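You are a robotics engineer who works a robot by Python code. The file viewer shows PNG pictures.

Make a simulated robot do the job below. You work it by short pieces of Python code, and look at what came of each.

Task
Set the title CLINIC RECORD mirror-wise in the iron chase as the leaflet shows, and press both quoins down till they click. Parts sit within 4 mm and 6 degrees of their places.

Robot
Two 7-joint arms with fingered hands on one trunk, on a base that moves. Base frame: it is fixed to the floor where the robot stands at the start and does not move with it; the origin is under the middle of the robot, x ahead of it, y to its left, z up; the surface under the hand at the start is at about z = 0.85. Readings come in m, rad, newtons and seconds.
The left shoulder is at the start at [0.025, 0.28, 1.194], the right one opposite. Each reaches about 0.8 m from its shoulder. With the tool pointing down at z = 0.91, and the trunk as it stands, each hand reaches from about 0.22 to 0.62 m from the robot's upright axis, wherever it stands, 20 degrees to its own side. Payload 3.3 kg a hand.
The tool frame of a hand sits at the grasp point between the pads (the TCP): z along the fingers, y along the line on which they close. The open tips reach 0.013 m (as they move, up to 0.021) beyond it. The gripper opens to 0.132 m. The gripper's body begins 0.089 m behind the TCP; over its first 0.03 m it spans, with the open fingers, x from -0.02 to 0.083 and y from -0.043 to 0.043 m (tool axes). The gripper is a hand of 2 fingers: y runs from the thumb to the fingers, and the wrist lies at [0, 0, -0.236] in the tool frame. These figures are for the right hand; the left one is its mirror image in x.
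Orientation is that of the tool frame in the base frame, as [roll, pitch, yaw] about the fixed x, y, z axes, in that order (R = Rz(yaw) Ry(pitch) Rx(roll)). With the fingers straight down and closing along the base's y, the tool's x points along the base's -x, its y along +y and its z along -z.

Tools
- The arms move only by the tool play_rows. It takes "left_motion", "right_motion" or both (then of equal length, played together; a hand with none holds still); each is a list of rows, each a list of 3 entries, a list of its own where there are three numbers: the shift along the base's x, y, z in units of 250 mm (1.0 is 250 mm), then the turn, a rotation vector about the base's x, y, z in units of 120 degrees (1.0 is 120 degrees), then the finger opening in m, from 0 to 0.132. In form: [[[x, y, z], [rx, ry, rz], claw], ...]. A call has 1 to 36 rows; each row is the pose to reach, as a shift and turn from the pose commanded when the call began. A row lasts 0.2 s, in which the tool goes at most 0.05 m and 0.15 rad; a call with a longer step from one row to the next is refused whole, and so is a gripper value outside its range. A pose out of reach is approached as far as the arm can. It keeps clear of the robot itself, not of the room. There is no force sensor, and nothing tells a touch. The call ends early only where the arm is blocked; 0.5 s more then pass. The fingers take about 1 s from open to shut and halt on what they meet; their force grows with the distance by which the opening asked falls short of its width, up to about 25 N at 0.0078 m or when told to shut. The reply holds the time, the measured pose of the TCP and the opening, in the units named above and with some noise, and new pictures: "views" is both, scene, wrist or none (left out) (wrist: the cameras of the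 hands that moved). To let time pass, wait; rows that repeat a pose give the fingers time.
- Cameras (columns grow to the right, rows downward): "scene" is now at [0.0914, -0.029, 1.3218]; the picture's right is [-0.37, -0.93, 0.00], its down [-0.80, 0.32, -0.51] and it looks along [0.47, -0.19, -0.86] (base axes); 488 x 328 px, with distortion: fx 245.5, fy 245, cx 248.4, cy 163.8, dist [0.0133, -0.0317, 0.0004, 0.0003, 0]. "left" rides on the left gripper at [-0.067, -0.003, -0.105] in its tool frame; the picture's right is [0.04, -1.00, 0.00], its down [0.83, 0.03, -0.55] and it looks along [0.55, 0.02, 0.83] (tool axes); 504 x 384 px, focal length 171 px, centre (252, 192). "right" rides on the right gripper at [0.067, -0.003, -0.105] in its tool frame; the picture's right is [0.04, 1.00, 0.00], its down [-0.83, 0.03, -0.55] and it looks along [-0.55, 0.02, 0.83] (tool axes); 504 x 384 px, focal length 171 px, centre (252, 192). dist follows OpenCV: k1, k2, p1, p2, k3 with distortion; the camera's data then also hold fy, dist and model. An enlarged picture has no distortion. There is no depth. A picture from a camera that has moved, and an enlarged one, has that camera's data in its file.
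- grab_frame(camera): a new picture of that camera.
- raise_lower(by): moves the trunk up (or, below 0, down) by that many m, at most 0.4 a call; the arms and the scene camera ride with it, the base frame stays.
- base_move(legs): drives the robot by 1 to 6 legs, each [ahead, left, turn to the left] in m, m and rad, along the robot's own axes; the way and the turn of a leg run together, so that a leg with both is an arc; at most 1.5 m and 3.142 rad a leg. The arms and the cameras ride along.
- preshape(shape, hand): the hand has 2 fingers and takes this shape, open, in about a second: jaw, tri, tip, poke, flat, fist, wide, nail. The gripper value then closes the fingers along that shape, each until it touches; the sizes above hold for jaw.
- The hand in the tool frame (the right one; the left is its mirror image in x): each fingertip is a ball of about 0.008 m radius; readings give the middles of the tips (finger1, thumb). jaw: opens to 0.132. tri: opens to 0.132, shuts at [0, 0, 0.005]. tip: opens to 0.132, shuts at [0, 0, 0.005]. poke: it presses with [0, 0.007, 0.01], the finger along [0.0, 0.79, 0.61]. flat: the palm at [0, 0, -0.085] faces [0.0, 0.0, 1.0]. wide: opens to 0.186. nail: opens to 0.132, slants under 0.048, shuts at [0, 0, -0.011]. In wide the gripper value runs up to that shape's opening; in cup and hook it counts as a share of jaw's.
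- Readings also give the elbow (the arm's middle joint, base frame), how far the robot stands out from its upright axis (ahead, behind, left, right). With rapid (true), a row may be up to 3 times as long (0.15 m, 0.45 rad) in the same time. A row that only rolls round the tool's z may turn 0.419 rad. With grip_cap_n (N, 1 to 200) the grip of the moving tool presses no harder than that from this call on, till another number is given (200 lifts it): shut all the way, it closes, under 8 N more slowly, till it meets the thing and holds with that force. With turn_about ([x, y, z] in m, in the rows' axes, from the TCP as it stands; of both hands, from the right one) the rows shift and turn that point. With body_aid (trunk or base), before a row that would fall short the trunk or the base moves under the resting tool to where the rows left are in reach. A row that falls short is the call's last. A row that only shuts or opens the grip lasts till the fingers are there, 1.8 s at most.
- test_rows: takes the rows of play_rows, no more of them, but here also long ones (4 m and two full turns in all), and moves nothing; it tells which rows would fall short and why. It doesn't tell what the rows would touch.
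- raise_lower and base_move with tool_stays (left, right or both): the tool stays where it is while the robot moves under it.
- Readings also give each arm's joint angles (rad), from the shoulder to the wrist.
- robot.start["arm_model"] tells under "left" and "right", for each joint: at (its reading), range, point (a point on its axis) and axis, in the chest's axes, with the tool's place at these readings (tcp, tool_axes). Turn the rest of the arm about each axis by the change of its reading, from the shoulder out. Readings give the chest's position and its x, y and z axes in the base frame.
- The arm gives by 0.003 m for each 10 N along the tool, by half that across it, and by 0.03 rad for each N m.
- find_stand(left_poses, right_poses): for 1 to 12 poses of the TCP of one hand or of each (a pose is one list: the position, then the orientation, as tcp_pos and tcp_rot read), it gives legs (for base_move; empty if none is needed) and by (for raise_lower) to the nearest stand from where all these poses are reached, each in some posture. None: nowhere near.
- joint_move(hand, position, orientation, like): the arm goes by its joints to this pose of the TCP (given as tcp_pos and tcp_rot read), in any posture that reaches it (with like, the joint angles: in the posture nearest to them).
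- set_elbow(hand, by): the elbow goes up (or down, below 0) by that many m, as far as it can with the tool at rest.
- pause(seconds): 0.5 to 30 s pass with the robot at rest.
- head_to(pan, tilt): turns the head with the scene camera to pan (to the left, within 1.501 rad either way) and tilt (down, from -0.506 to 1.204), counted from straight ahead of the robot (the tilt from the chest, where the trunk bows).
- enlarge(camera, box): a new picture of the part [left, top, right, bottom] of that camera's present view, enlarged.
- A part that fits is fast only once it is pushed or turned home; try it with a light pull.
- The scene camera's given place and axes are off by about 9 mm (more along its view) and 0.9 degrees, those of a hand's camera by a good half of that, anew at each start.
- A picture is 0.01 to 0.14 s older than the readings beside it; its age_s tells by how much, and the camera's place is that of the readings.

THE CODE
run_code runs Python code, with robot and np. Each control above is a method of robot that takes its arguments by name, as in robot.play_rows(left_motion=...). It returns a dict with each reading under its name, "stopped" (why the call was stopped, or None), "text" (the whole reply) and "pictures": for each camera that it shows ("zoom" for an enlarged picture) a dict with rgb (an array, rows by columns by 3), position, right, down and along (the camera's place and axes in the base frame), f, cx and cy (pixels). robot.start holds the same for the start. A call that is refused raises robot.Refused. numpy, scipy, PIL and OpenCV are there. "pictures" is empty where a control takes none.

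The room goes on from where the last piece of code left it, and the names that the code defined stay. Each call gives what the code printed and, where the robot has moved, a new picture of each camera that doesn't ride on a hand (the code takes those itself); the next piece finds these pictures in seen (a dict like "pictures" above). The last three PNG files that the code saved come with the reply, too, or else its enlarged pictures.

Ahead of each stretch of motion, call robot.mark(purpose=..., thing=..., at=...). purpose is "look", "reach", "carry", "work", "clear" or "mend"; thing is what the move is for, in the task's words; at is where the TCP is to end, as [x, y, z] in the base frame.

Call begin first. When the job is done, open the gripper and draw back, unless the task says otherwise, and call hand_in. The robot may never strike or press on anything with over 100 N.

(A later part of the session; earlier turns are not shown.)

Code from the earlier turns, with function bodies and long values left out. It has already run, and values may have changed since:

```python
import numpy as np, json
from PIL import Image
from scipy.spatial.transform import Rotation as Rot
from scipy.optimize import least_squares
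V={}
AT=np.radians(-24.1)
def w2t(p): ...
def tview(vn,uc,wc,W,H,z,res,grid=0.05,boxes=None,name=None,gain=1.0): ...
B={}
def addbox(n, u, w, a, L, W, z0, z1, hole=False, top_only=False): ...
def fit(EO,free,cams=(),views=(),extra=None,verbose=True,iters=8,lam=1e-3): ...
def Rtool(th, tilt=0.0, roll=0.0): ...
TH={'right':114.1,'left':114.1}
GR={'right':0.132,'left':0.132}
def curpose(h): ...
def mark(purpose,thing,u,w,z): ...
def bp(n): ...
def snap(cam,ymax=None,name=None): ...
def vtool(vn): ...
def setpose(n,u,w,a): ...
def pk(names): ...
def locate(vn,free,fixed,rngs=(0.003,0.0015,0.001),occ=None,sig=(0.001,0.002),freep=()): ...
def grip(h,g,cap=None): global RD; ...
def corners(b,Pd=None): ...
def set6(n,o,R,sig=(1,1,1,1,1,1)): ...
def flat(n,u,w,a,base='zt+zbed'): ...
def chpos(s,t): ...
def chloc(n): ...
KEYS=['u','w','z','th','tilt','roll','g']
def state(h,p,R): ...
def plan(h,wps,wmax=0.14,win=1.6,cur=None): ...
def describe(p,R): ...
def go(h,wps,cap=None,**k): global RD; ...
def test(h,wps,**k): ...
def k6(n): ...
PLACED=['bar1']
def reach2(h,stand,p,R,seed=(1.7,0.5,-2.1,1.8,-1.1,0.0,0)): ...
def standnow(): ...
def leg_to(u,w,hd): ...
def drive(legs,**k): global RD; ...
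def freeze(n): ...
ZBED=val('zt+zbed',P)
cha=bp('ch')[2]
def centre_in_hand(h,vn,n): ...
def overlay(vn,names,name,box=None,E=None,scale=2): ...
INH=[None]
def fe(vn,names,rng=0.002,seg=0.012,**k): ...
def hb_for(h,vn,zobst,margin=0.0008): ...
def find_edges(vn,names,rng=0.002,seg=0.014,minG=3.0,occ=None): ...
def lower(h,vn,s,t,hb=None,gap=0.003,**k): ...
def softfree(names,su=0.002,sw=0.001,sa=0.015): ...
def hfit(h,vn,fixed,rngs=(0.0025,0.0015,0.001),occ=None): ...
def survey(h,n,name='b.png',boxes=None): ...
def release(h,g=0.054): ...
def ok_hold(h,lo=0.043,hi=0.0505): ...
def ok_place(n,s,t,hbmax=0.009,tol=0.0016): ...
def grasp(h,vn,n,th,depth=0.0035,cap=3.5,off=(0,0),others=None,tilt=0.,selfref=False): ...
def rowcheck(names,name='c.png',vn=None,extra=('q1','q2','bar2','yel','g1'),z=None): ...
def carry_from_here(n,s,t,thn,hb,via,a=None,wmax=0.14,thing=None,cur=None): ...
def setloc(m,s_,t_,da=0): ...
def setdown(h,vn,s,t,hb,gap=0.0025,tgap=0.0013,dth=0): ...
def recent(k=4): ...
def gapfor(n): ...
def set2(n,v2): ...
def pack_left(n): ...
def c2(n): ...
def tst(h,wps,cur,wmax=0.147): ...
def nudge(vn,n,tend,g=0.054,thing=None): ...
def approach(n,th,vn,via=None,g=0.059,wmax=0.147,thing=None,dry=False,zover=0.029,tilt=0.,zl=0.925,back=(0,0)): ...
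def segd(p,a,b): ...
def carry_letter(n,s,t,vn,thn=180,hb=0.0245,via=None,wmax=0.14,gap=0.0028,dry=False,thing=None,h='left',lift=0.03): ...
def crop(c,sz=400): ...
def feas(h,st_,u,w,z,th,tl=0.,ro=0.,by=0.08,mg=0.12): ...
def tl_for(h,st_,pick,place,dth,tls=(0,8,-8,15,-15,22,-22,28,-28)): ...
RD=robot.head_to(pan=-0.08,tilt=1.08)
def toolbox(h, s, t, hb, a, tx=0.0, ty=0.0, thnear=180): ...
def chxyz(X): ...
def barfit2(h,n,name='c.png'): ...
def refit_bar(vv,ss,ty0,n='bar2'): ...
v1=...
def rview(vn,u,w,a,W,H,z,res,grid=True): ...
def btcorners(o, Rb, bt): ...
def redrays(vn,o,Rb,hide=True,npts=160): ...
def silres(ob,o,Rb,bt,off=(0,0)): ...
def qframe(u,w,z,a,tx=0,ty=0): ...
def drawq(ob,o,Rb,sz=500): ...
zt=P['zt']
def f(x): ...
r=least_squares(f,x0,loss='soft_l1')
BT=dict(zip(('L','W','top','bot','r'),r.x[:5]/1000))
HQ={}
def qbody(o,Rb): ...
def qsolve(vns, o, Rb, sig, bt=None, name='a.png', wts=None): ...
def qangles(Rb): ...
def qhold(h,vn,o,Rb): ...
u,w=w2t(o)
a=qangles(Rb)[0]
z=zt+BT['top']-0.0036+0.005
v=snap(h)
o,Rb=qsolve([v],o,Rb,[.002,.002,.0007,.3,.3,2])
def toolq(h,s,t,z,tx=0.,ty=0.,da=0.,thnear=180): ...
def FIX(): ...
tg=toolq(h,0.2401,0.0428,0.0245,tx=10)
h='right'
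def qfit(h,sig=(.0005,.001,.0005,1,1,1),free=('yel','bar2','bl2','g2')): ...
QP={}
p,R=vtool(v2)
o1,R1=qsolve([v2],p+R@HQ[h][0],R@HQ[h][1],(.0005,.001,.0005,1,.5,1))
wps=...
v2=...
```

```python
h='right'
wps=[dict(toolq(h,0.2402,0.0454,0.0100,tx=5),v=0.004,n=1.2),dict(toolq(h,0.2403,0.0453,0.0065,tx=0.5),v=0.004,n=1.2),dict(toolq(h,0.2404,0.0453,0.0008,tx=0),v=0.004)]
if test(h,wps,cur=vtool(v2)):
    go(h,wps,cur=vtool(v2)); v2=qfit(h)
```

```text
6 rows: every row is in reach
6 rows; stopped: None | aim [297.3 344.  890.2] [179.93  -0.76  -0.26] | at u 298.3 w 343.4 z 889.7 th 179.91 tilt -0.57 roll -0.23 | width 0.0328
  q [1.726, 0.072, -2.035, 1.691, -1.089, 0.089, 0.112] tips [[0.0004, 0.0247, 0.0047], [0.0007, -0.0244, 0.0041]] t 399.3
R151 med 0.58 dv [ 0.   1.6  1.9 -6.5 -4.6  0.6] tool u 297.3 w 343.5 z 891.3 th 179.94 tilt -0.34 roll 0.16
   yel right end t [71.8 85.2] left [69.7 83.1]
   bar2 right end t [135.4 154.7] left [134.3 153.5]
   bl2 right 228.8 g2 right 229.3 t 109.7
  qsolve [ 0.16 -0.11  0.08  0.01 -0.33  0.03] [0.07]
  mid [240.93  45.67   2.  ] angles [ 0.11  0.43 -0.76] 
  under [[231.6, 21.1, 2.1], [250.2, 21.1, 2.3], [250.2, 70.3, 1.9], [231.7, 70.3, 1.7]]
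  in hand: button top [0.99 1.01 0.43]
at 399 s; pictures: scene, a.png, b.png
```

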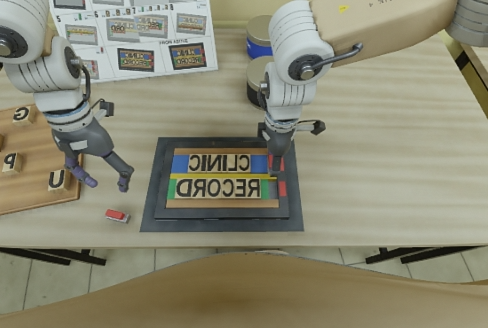

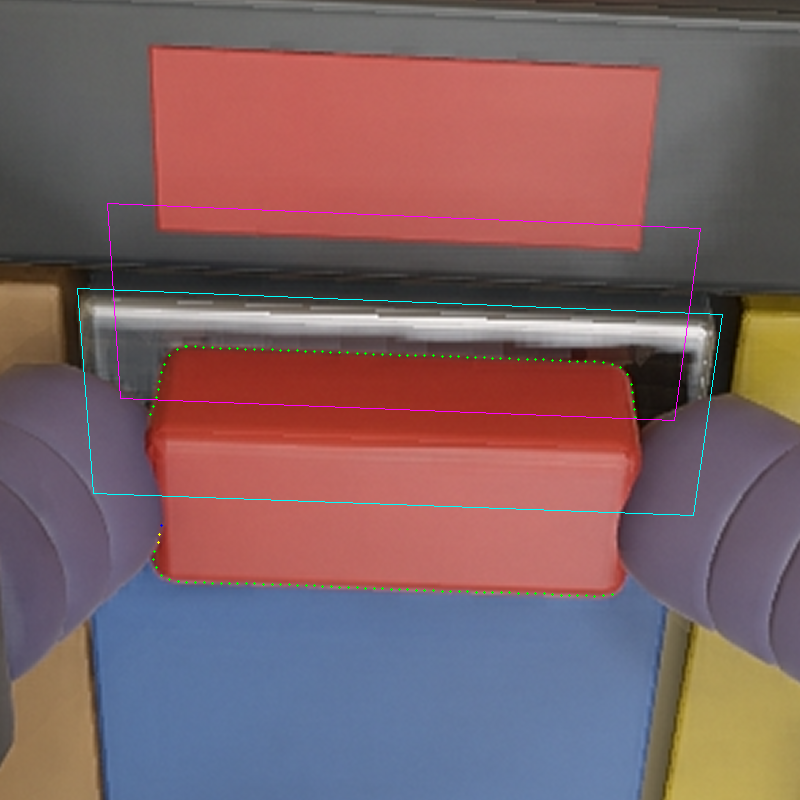

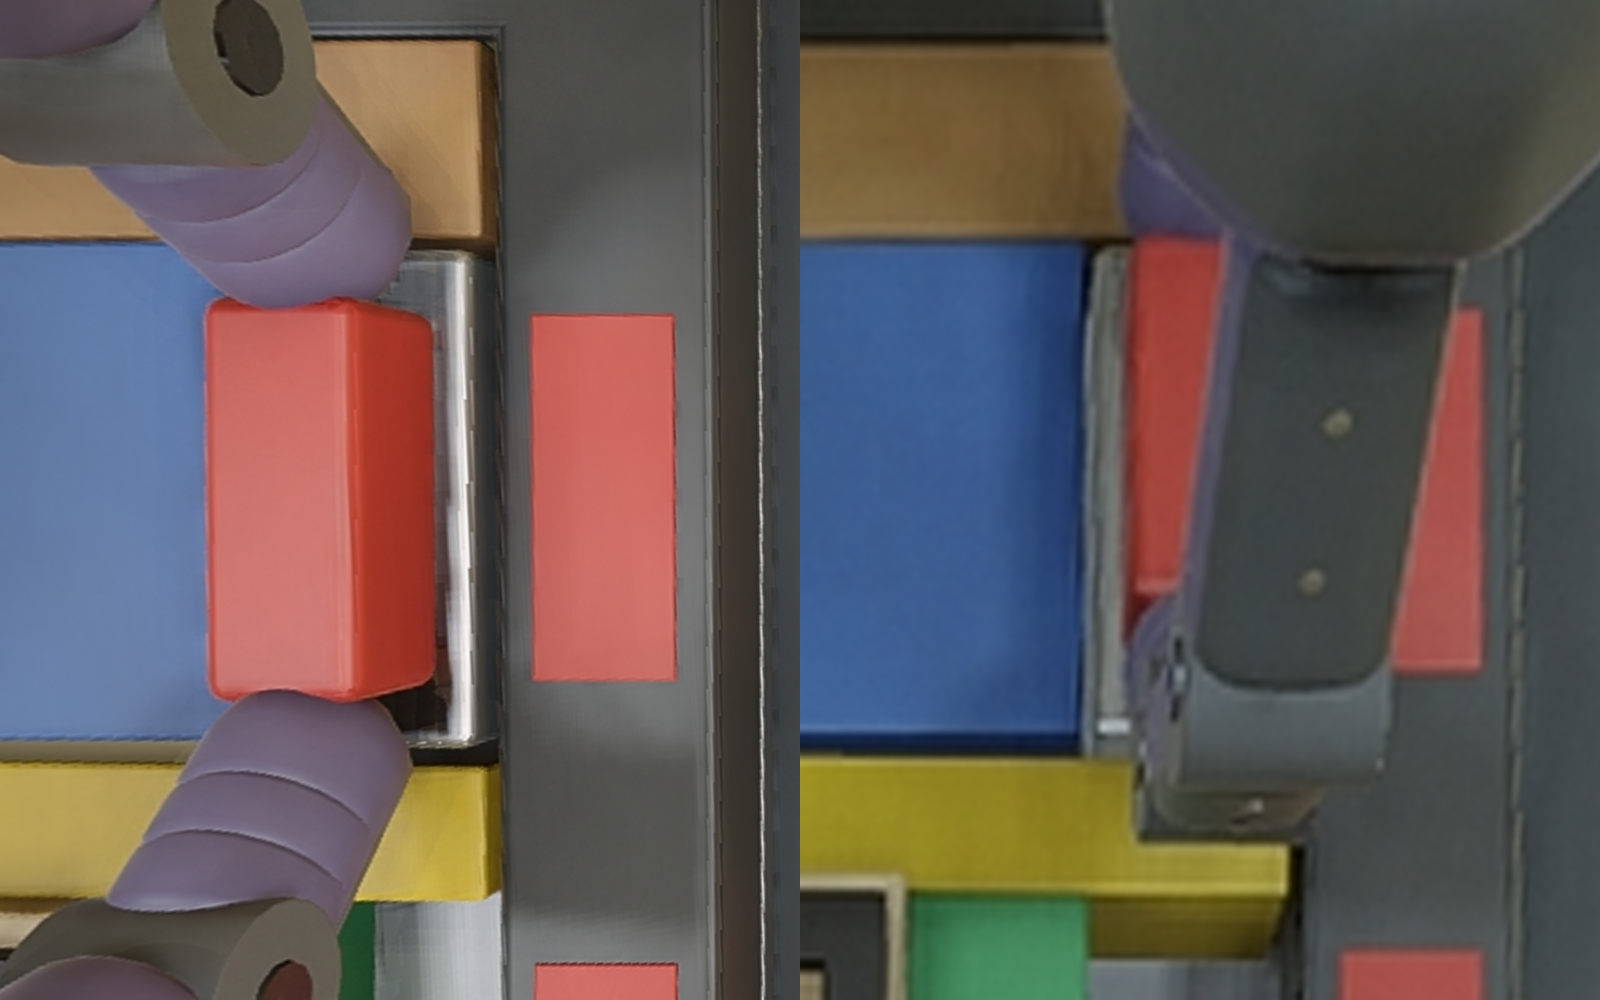

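```python
def go2(wl,wr,curl=None,curr=None,wmax=0.14,dry=False):
    global RD
    rl,sl=plan('left',wl,cur=curl,wmax=wmax); rr,sr=plan('right',wr,cur=curr,wmax=wmax); N=max(len(rl),len(rr))
    rl=rl+[rl[-1]]*(N-len(rl)); rr=rr+[rr[-1]]*(N-len(rr))
    t=robot.test_rows(left_motion=rl,right_motion=rr)['text'].split('\nleft fingertips')[0]; print(len(rl),t[:300])
    if dry or 'every row is in reach' not in t: return False
    RD=robot.play_rows(left_motion=rl,right_motion=rr); TH['left'],GR['left'],TH['right'],GR['right']=sl[3],sl[6],sr[3],sr[6]
    print('stopped',RD['stopped'],'t',RD['clock'])
    for h in ('left','right'): print(' ',h,describe(*curpose(h)),RD[h+'_width'],RD[h+'_joint angles'])
    return True
mark('clear','first quoin',0.45,0.34,0.95)
grip('right',0.042); INH[0]=None; flat('q2',*chpos(0.2408,0.0456),cha); PLACED.append('q2')
u,w,a=bp('q1'); TLQ=19.
wr=[dict(z=0.922,v=0.012),dict(u=0.45,w=0.34,z=0.95,v=0.03)]
wl=[dict(u=u+0.002,w=w+0.008,z=0.92,th=180+a,tilt=TLQ,roll=0,g=0.049,v=0.012),dict(u=u+0.0005,w=w+0.002,z=0.906,v=0.008)]
mark('reach','second quoin',u,w,0.881)
if go2(wl,wr):
    h='left'; v1=snap(h); V[v1]['sig']=[.002]*3+[.003]*3
    o,Rb=qsolve([v1],*qframe(u,w,zt,a),[.003,.003,.002,.01,.01,2]); print(np.round(w2t(o),4),o[2],qangles(Rb),describe(*vtool(v1)))
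    Image.fromarray(robot.grab_frame(camera=h)['pictures'][h]['rgb']).resize((1008,768)).save('b.png')
    s=rowcheck(['bar2','g2','yel','bl2','Ra'],name='c.png',extra=())
```

```text
grip 0.042 -> 0.0409 [[-0.0002, 0.0288, 0.0053], [-0.0002, -0.029, 0.0054]] dt 1.1 None | u 299.2 w 344.0 z 888.7 th 179.80 tilt -0.70 roll -0.22
10 every row is in reach
stopped None t 403.4
  left u -47.7 w 220.8 z 907.4 th 76.63 tilt 18.89 roll 0.06 0.0493 [1.77, 0.508, -2.098, 2.033, -1.241, 0.258, -1.99]
  right u 448.2 w 340.0 z 949.7 th 179.75 tilt -0.79 roll -0.57 0.0412 [1.934, 0.599, -2.065, 2.086, -1.162, 0.119, -0.058]
  qsolve [-0.21 -1.69 -0.81 -0.    0.    0.12] [0.05]
[-0.0491  0.2193] 0.8494018737991406 [-103.26   -0.      0.  ] u -47.7 w 220.8 z 907.4 th 76.63 tilt 18.89 roll 0.06
S154 med 0.42 {'bar2': [125.8, 144.3, 89.8], 'g2': [220.0, 109.4, -0.5], 'yel': [125.1, 77.1, 89.4], 'bl2': [209.4, 44.1, 0.2], 'Ra': [195.3, 110.0, -0.4]}
at 403 s; pictures: scene, a.png, b.png, c.png
```

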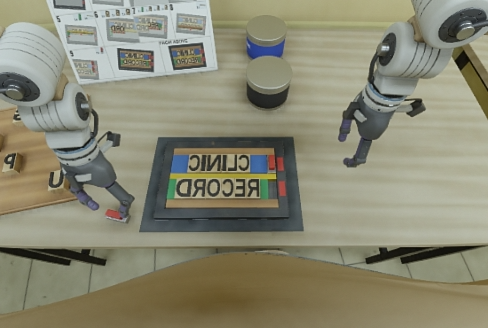

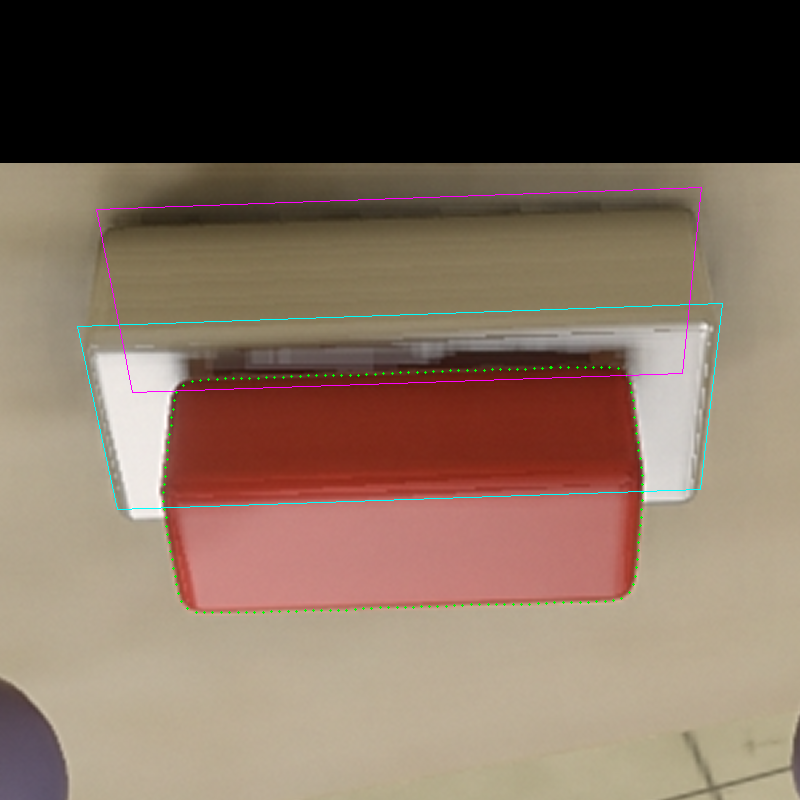

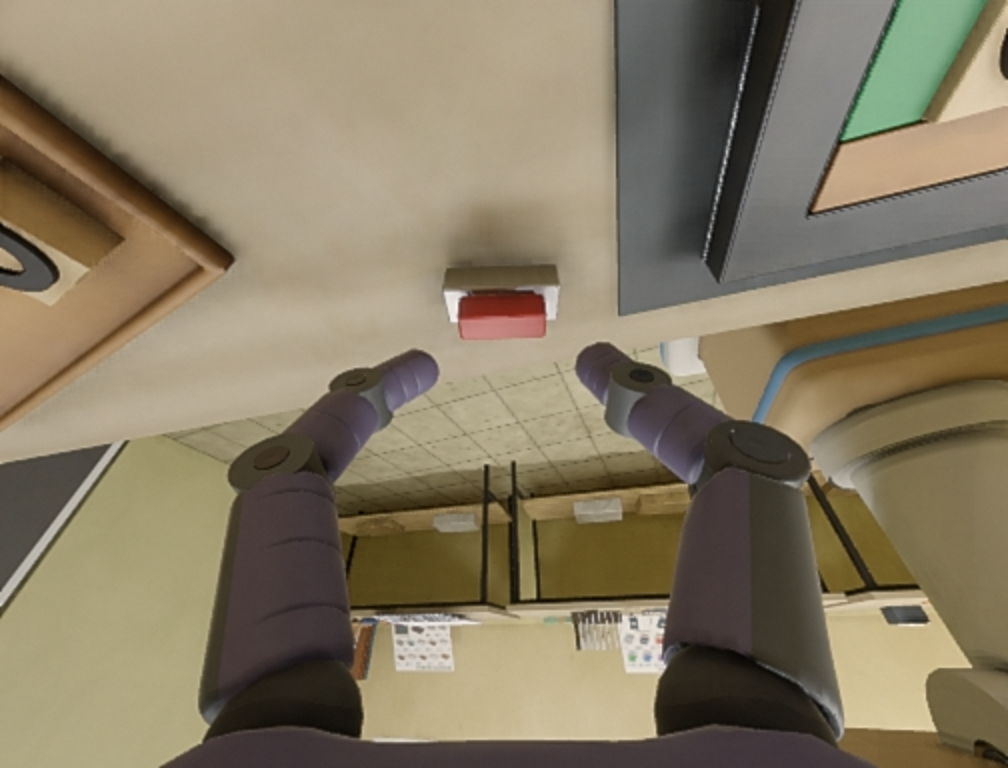

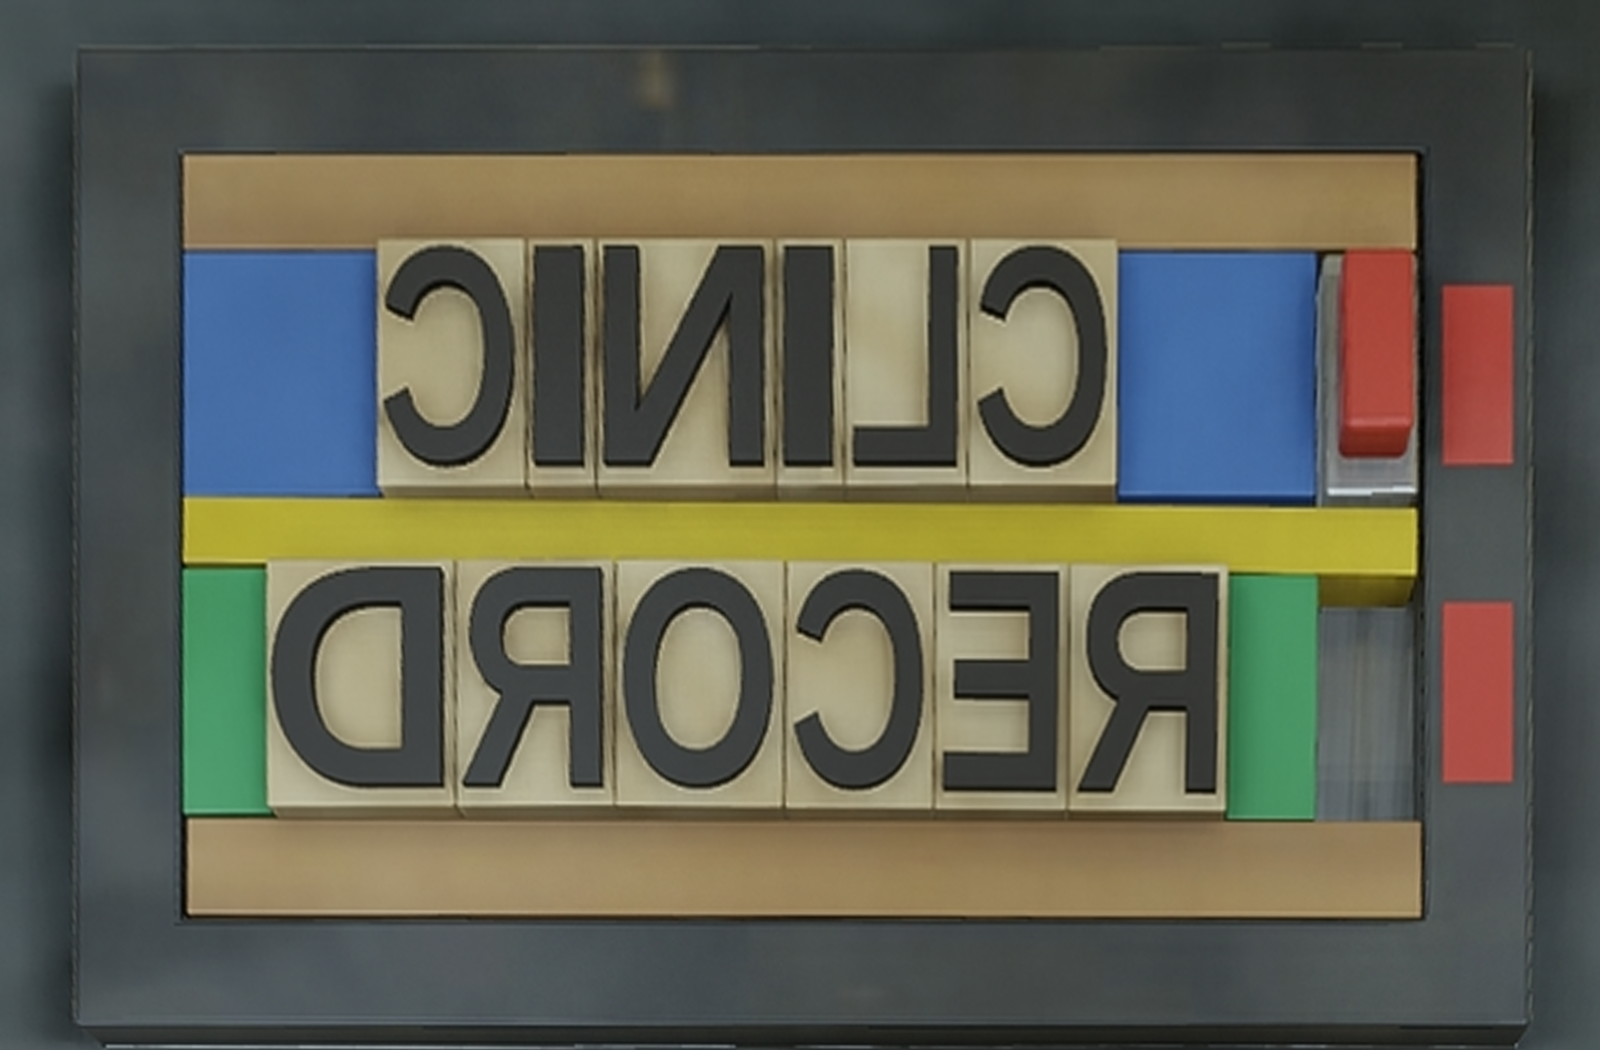

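```python
BT=dict(BT,top=BT['top']-0.0013,bot=BT['bot']-0.0013); o=o+np.array([0,0,0.0013]); h='left'
a=qangles(Rb)[0]; R=Rtool(np.radians(180+a),np.radians(TLQ)); p=o+[0,0,BT['top']-0.0037]-R[:,2]*0.005; u,w=w2t(p)
go(h,[dict(u=u,w=w,z=p[2]+0.012,th=180+a,tilt=TLQ,roll=0,v=0.008),dict(z=p[2],v=0.006)],cur=vtool(v1))
grip(h,0.0,cap=5); INH[0]='q1'
v=snap(h); o,Rb=qsolve([v],o,Rb,[.002,.002,.0015,.3,.3,2]); print(np.round(w2t(o),4),o[2],qangles(Rb)); qhold(h,v,o,Rb)
tg=toolq(h,0.2401,0.1125,0.0245,tx=-10); print(tg)
wps=[dict(z=0.915,v=0.011),dict(u=0.03,w=0.27,z=0.932,th=105),dict(u=0.19,w=0.285,z=0.932,th=155,roll=-6),dict(tg,z=tg['z']+0.010,v=0.03),dict(tg,v=0.008)]
test(h,wps+[toolq(h,0.2401,0.1085,0.014,tx=-10),toolq(h,0.2401,0.1095,0.001,tx=0)],cur=vtool(v),wmax=0.147)
```

```text
6 rows; stopped: None | aim [-48.7 220.9 881.8] [76.74 19.    0.  ] | at u -47.7 w 220.1 z 882.6 th 76.63 tilt 19.13 roll 0.03 | width 0.0493
  q [1.702, 0.49, -2.126, 1.976, -1.213, 0.204, -2.023] tips [[0.0006, 0.0322, 0.0051], [-0.0001, -0.0318, 0.0048]] t 405.1
grip 0.0 -> 0.0332 [[-0.0002, 0.0254, 0.0051], [-0.0004, -0.0249, 0.0049]] dt 1.2 None | u -47.9 w 220.3 z 882.3 th 76.64 tilt 19.11 roll 0.00
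  qsolve [ 0.89  0.37  0.69  0.01 -0.01  0.17] [0.07]
[-0.0489  0.2184] 0.8513902019879029 [-1.0309e+02  1.0000e-02 -1.0000e-02]
  in hand: button top [1.72 0.52 1.53]
{'u': 0.2958488539517486, 'w': 0.2817762758684559, 'z': 0.9124243886311095, 'th': 183.25007876197634, 'tilt': 18.849027931442212, 'roll': -10.58610277846134}
21 rows: every row is in reach
at 406 s; pictures: scene, a.png
```

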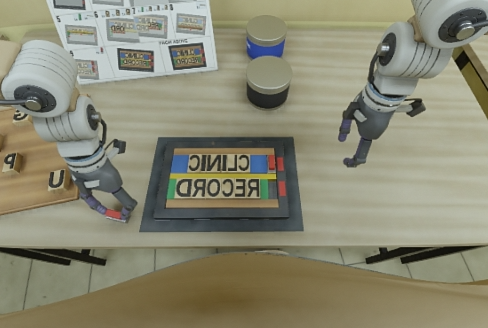

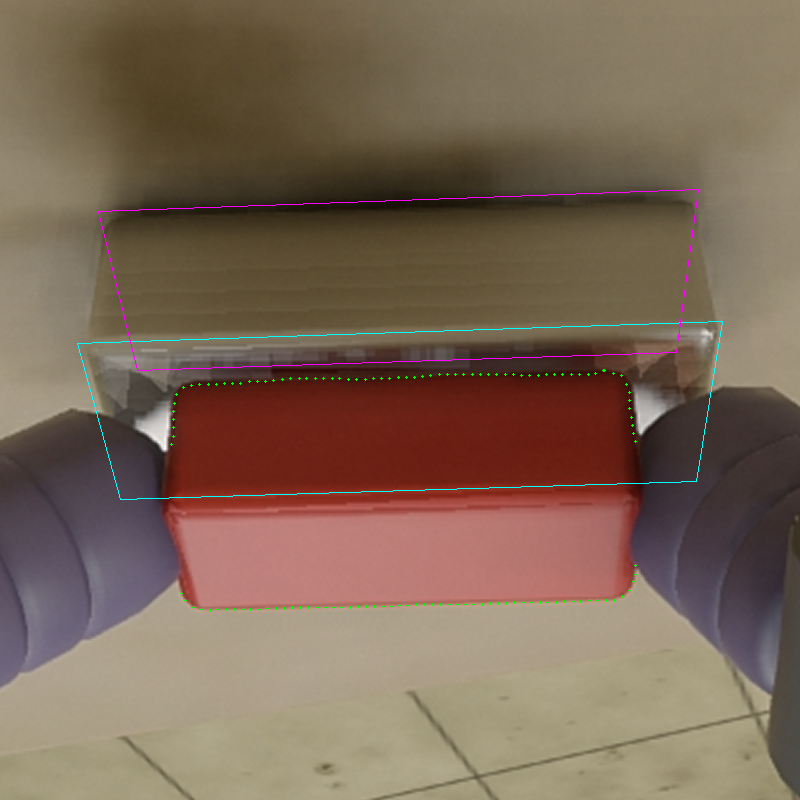

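```python
mark('carry','second quoin',tg['u'],tg['w'],tg['z']-0.024); go(h,wps,cur=vtool(v),wmax=0.147); v2=qfit(h)
```

```text
19 rows; stopped: None | aim [295.8 281.8 912.4] [183.25  18.85 -10.59] | at u 295.6 w 283.3 z 912.6 th 183.17 tilt 18.89 roll -10.77 | width 0.0336
  q [1.463, -0.161, -1.66, 1.351, -1.164, 0.113, -0.106] tips [[-0.0002, 0.0254, 0.0051], [0.0, -0.0227, 0.0039]] t 411.3
L156 med 0.50 dv [-0.6 -2.7  0.5  4.5 -3.3 -0.6] tool u 297.9 w 283.9 z 912.6 th 183.11 tilt 18.58 roll -10.68
   yel right end t [72.  85.4] left [69.2 82.5]
   bar2 right end t [135.4 154.7] left [134.2 153.5]
   bl2 right 229.5 g2 right 229.5 t 109.9
  qsolve [-0.24 -0.21 -0.17  0.08 -0.03 -0.04] [0.06]
  mid [241.8  110.63  24.51] angles [ -0.1  -10.02   0.23] 
  under [[232.6, 86.4, 20.3], [251.2, 86.4, 20.2], [251.0, 134.9, 28.8], [232.4, 134.8, 28.8]]
  in hand: button top [1.44 0.74 1.6 ]
at 411 s; pictures: scene, a.png, b.png
```

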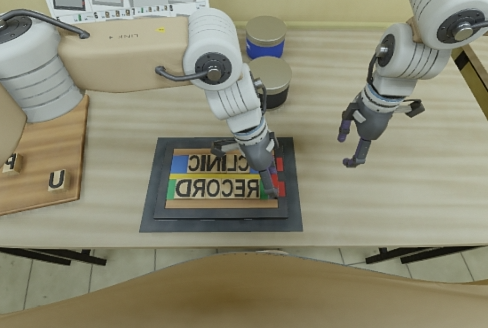

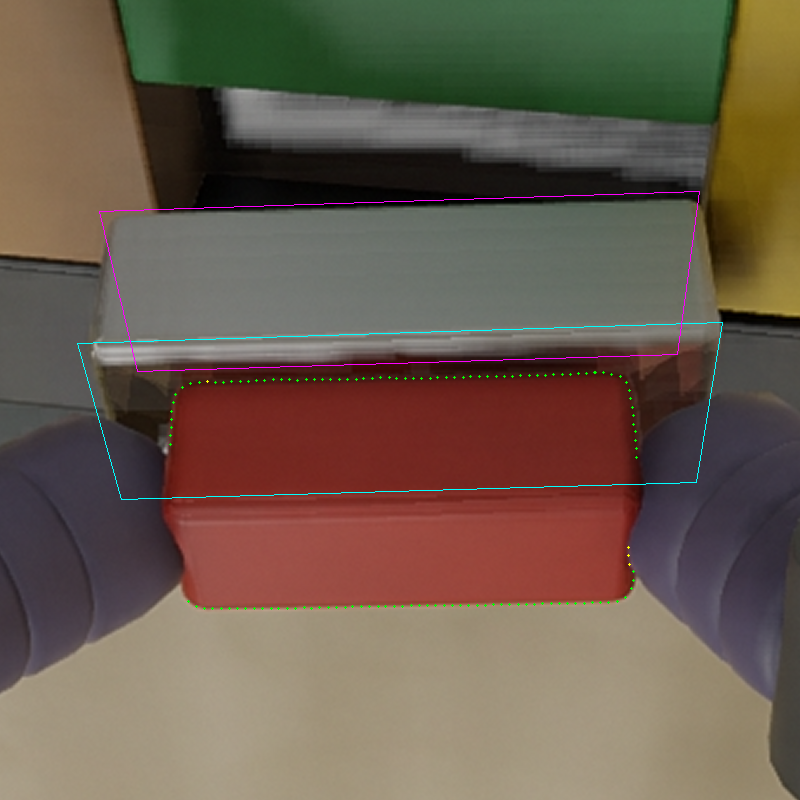

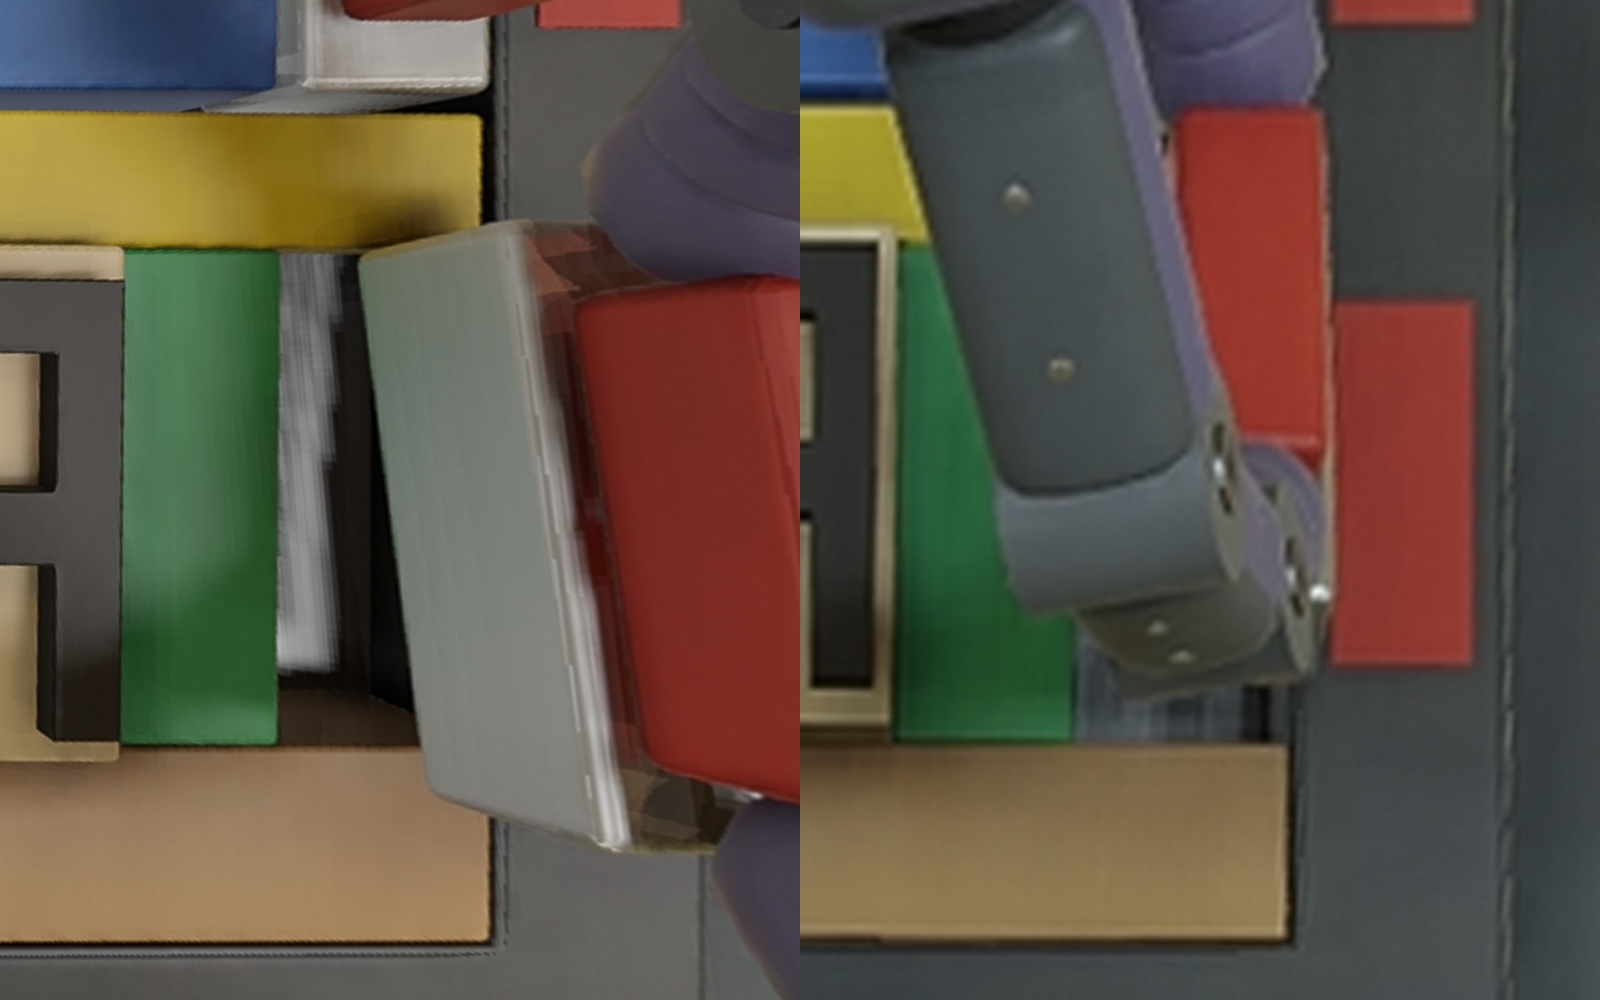

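```python
h='left'
wps=[dict(toolq(h,0.2400,0.1122,0.0225,tx=-10),v=0.003,n=1.2),dict(toolq(h,0.2400,0.1122,0.0140,tx=-10),v=0.005),dict(toolq(h,0.2400,0.1122,0.0139,tx=-10),n=0.8),dict(toolq(h,0.2401,0.1093,0.0139,tx=-10),v=0.002)]
if test(h,wps,cur=vtool(v2)):
    go(h,wps,cur=vtool(v2)); v2=qfit(h)
```

```text
7 rows: every row is in reach
7 rows; stopped: None | aim [296.1 285.2 901.9] [183.31  18.81 -10.67] | at u 295.0 w 283.4 z 902.6 th 183.63 tilt 18.96 roll -10.83 | width 0.0336
  q [1.44, -0.159, -1.677, 1.339, -1.148, 0.099, -0.117] tips [[-0.0008, 0.0233, 0.0039], [-0.0002, -0.0239, 0.0048]] t 413.0
L158 med 0.49 dv [ 0.4 -2.  -0.7  5.  -2.6 -3. ] tool u 296.2 w 284.3 z 901.3 th 183.44 tilt 18.64 roll -10.78
   yel right end t [71.2 84.5] left [69.  82.4]
   bar2 right end t [135.2 154.5] left [134.2 153.4]
   bl2 right 229.7 g2 right 229.5 t 110.1
  qsolve [ 0.1   0.6   0.02 -0.24  0.01  0.12] [0.05]
  mid [240.19 109.78  13.22] angles [  0.31 -10.35   0.2 ] 
  under [[230.8, 85.6, 8.8], [249.4, 85.5, 8.8], [249.6, 133.9, 17.6], [231.0, 134.0, 17.7]]
  in hand: button top [1.53 0.12 1.62]
at 413 s; pictures: scene, a.png, b.png
```

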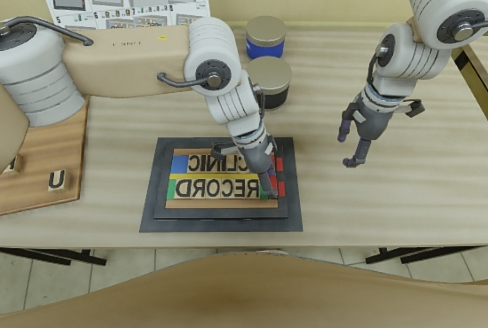

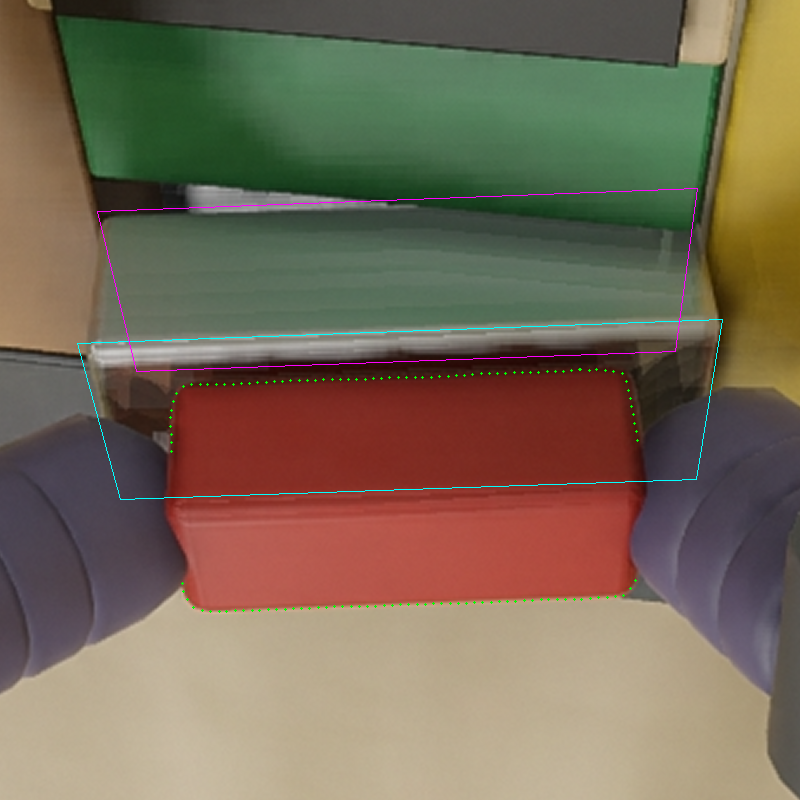

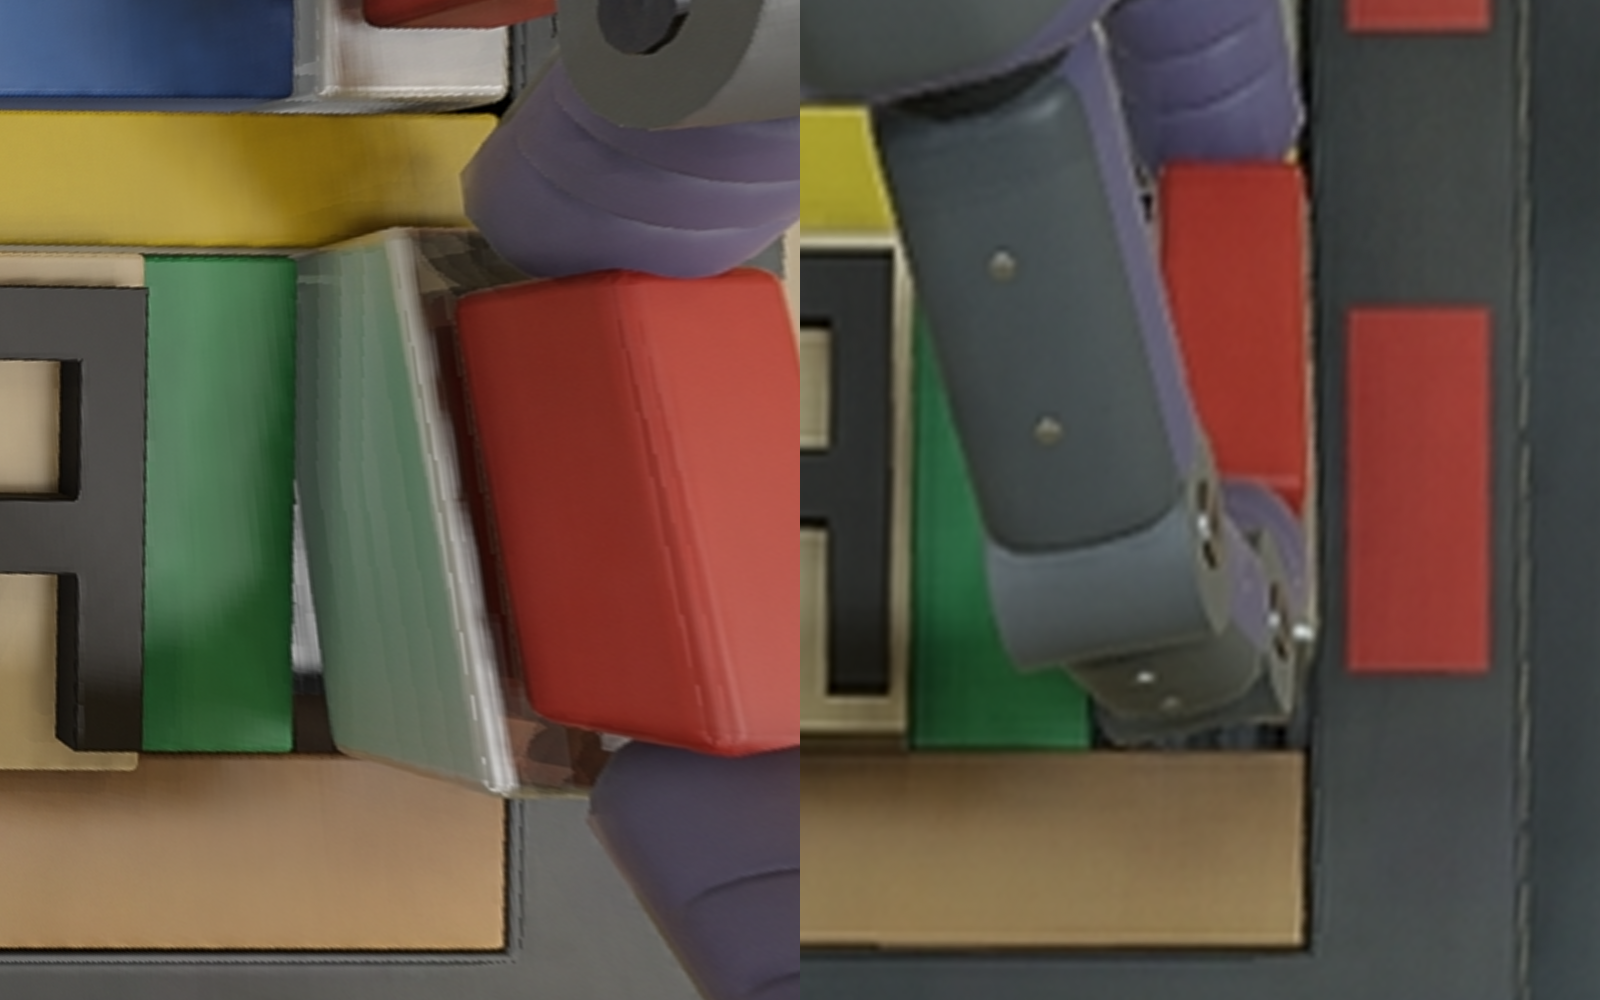

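```python
h='left'
wps=[dict(toolq(h,0.2402,0.1094,0.0100,tx=-5),v=0.004,n=1.2),dict(toolq(h,0.2403,0.1096,0.0065,tx=-0.5),v=0.004,n=1.2),dict(toolq(h,0.2404,0.1097,0.0008,tx=0),v=0.004)]
if test(h,wps,cur=vtool(v2)):
    go(h,wps,cur=vtool(v2)); v2=qfit(h)
```

```text
6 rows: every row is in reach
6 rows; stopped: None | aim [296.3 278.8 889.4] [1.7966e+02 1.9080e+01 1.5000e-01] | at u 294.0 w 278.5 z 890.7 th 180.13 tilt 19.53 roll -0.21 | width 0.0336
  q [1.415, -0.126, -1.709, 1.555, -1.103, -0.168, -0.019] tips [[-0.0008, 0.0233, 0.0039], [-0.0002, -0.0239, 0.0048]] t 414.7
L160 med 0.53 dv [ 0.1 -2.6 -0.6  5.2 -2.2 -2. ] tool u 295.9 w 279.4 z 889.5 th 180.02 tilt 19.21 roll -0.22
   yel right end t [70.2 83.5] left [69.1 82.5]
   bar2 right end t [135.2 154.5] left [134.3 153.5]
   bl2 right 229.5 g2 right 229.6 t 110.0
  qsolve [ 0.13 -0.16  0.31 -0.21 -0.11  0.08] [0.14]
  mid [240.28 109.51   1.16] angles [ 0.37 -0.55 -0.24] 
  under [[230.9, 85.0, 0.9], [249.5, 84.9, 1.0], [249.7, 134.1, 1.4], [231.1, 134.2, 1.4]]
  in hand: button top [1.75 0.26 1.36]
at 415 s; pictures: scene, a.png, b.png
```

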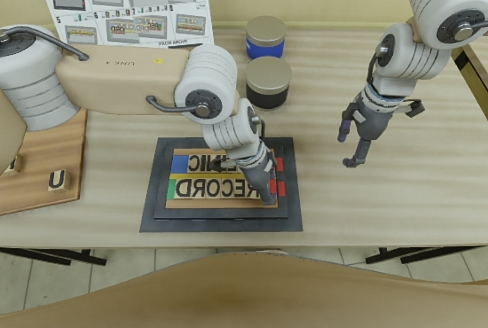

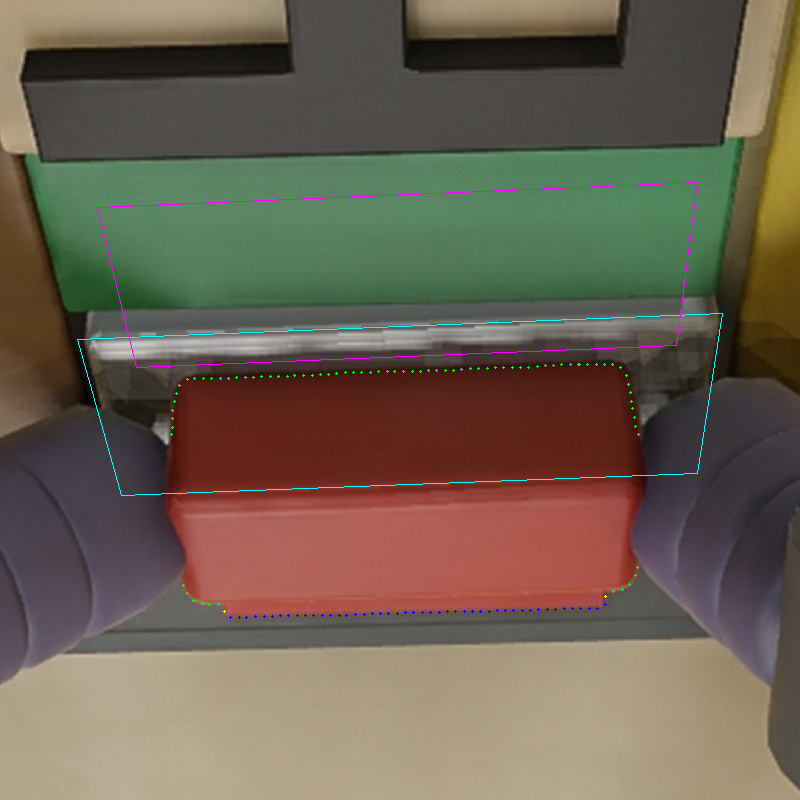

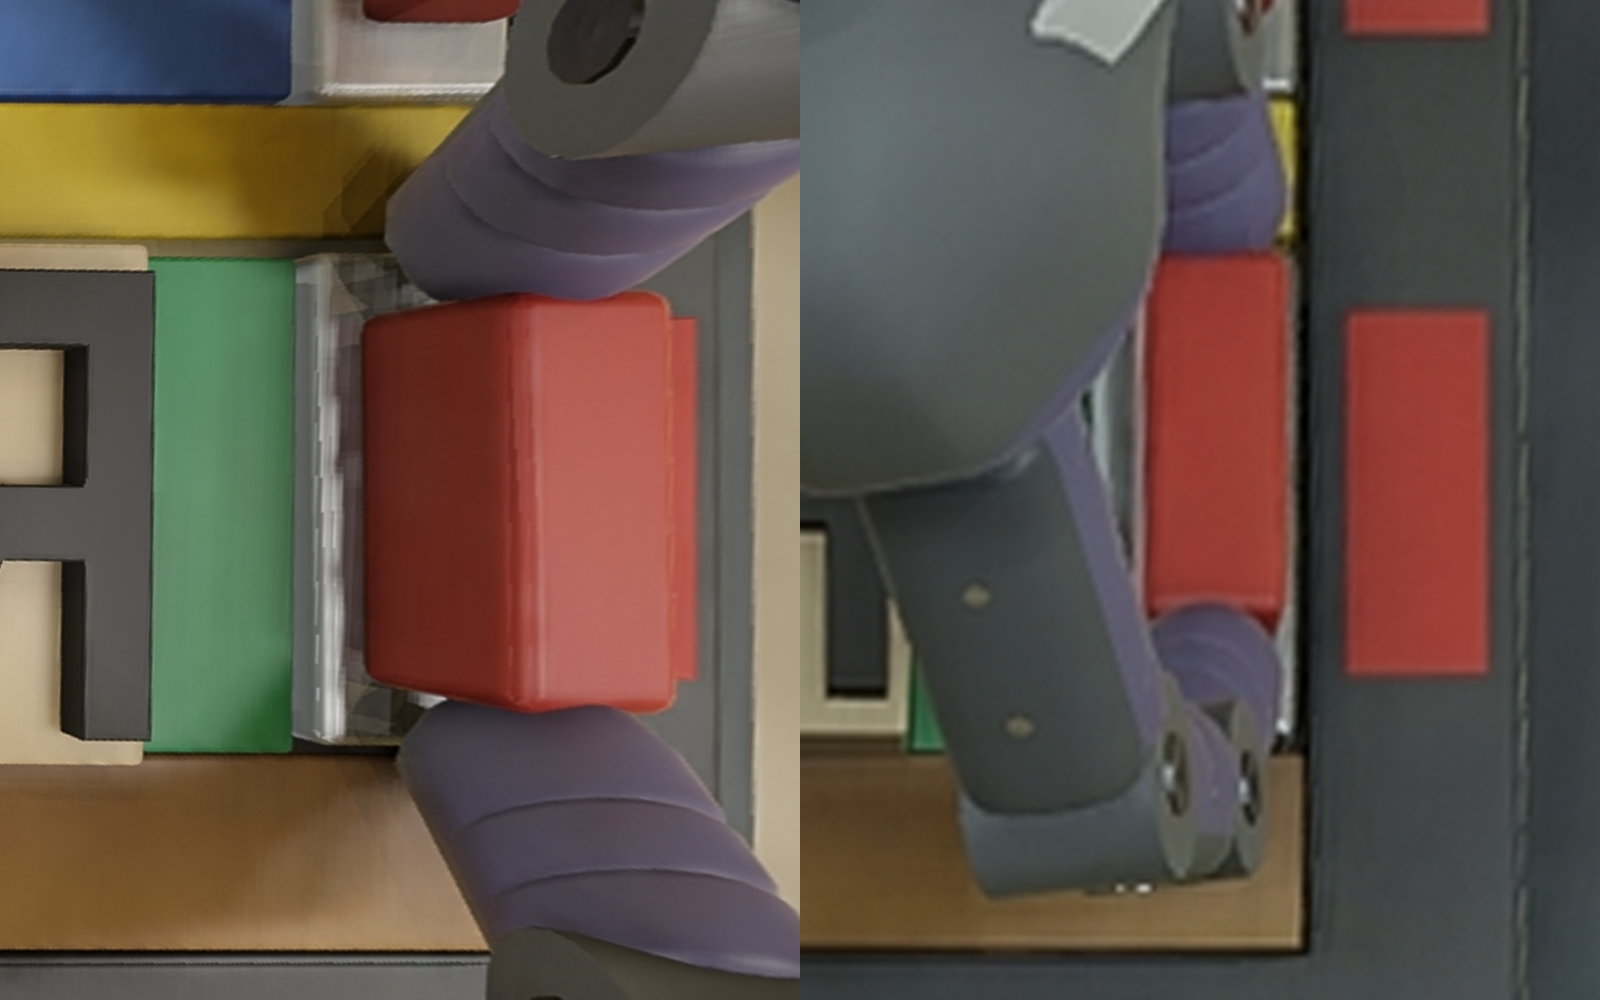

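```python
mark('clear','second quoin',-0.04,0.26,0.99)
grip('left',0.042); INH[0]=None; flat('q1',*chpos(0.2403,0.1096),cha); PLACED.append('q1')
u,w=chpos(0.2408,0.0453)
wl=[dict(z=0.925,v=0.012),dict(u=0.12,w=0.285,z=0.965,tilt=12,g=0.06),dict(u=-0.04,w=0.27,z=0.99,th=170,tilt=5,v=0.035)]
wr=[dict(u=0.43,z=0.95,v=0.005,g=0.0),dict(u=u+0.01,w=w,z=0.932,th=180+cha,tilt=0,roll=0,v=0.025),dict(u=u,z=0.922,v=0.008)]
rl,sl=plan('left',wl); rr,sr=plan('right',wr); N=max(len(rl),len(rr)); print(len(rl),len(rr)); rl+= [rl[-1]]*(N-len(rl)); rr+=[rr[-1]]*(N-len(rr))
t=robot.test_rows(left_motion=rl,right_motion=rr)['text'].split('\nleft fingertips')[0]; print(t[:300])
if 'every row is in reach' in t:
    mark('reach','first quoin',u,w,0.902)
    RD=robot.play_rows(left_motion=rl,right_motion=rr,grip_cap_n=200); TH['left'],GR['left'],TH['right'],GR['right']=sl[3],sl[6],sr[3],sr[6]
    print(RD['stopped'],RD['clock'],describe(*curpose('right')),RD['right_width'],RD['right_fingertips'])
    s=rowcheck(['bar1','bl1','Cc','Ib','N','Ia','L','Cb','bl2','yel','g1','D','Rb','O','Ca','E','Ra','g2','bar2'],name='c.png',extra=())
    v1=snap('right'); V[v1]['sig']=[.0015]*3+[.003]*3
    for rng in (0.004,0.002,0.001): E=fe(v1,FIX(),rng,seg=0.008,occ=PLACED); fit(E,[],views=[v1],iters=2,verbose=False)
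    print(describe(*vtool(v1)),np.round(V[v1]['d']*1e3,1))
    tview(v1,0.27,0.31,0.14,0.17,ZBED+0.0153,0.00015,grid=None,name='b.png')
```

```text
grip 0.042 -> 0.0417 [[0.0004, 0.0287, 0.0047], [-0.0006, -0.0313, 0.0055]] dt 1.0 None | u 293.4 w 277.7 z 888.6 th 179.87 tilt 19.44 roll 0.35
14 13
every row is in reach
None 419.7 u 298.3 w 341.9 z 920.1 th 179.85 tilt -0.12 roll -0.20 0.0 [[0.0002, 0.0049, 0.0035], [-0.0001, -0.0055, 0.0044]]
S162 med 0.32 {'bar1': [124.8, 10.0, -90.0], 'bl1': [20.4, 44.8, -0.0], 'Cc': [55.6, 45.3, -0.0], 'Ib': [77.6, 45.3, -0.5], 'N': [102.6, 45.2, 0.1], 'Ia': [127.9, 45.1, 0.0], 'L': [147.2, 45.3, -0.2], 'Cb': [174.3, 45.3, -0.2], 'bl2': [209.4, 45.2, -0.4], 'yel': [125.0, 76.7, 89.9], 'g1': [9.6, 109.0, 0.2], 'D': [37.9, 109.6, 0.1], 'Rb': [73.0, 109.6, 0.1], 'O': [105.4, 109.8, -0.3], 'Ca': [137.8, 110.0, -0.3], 'E': [166.2, 110.2, -0.6], 'Ra': [195.2, 110.6, -0.4], 'g2': [220.2, 110.1, -0.7], 'bar2': [125.7, 144.9, 89.8]}
u 297.5 w 341.2 z 922.4 th 179.90 tilt 0.09 roll 0.45 [-1.3  1.8  2.6 -8.  -8.9  0.9]
at 420 s; pictures: scene, c.png, b.png
```

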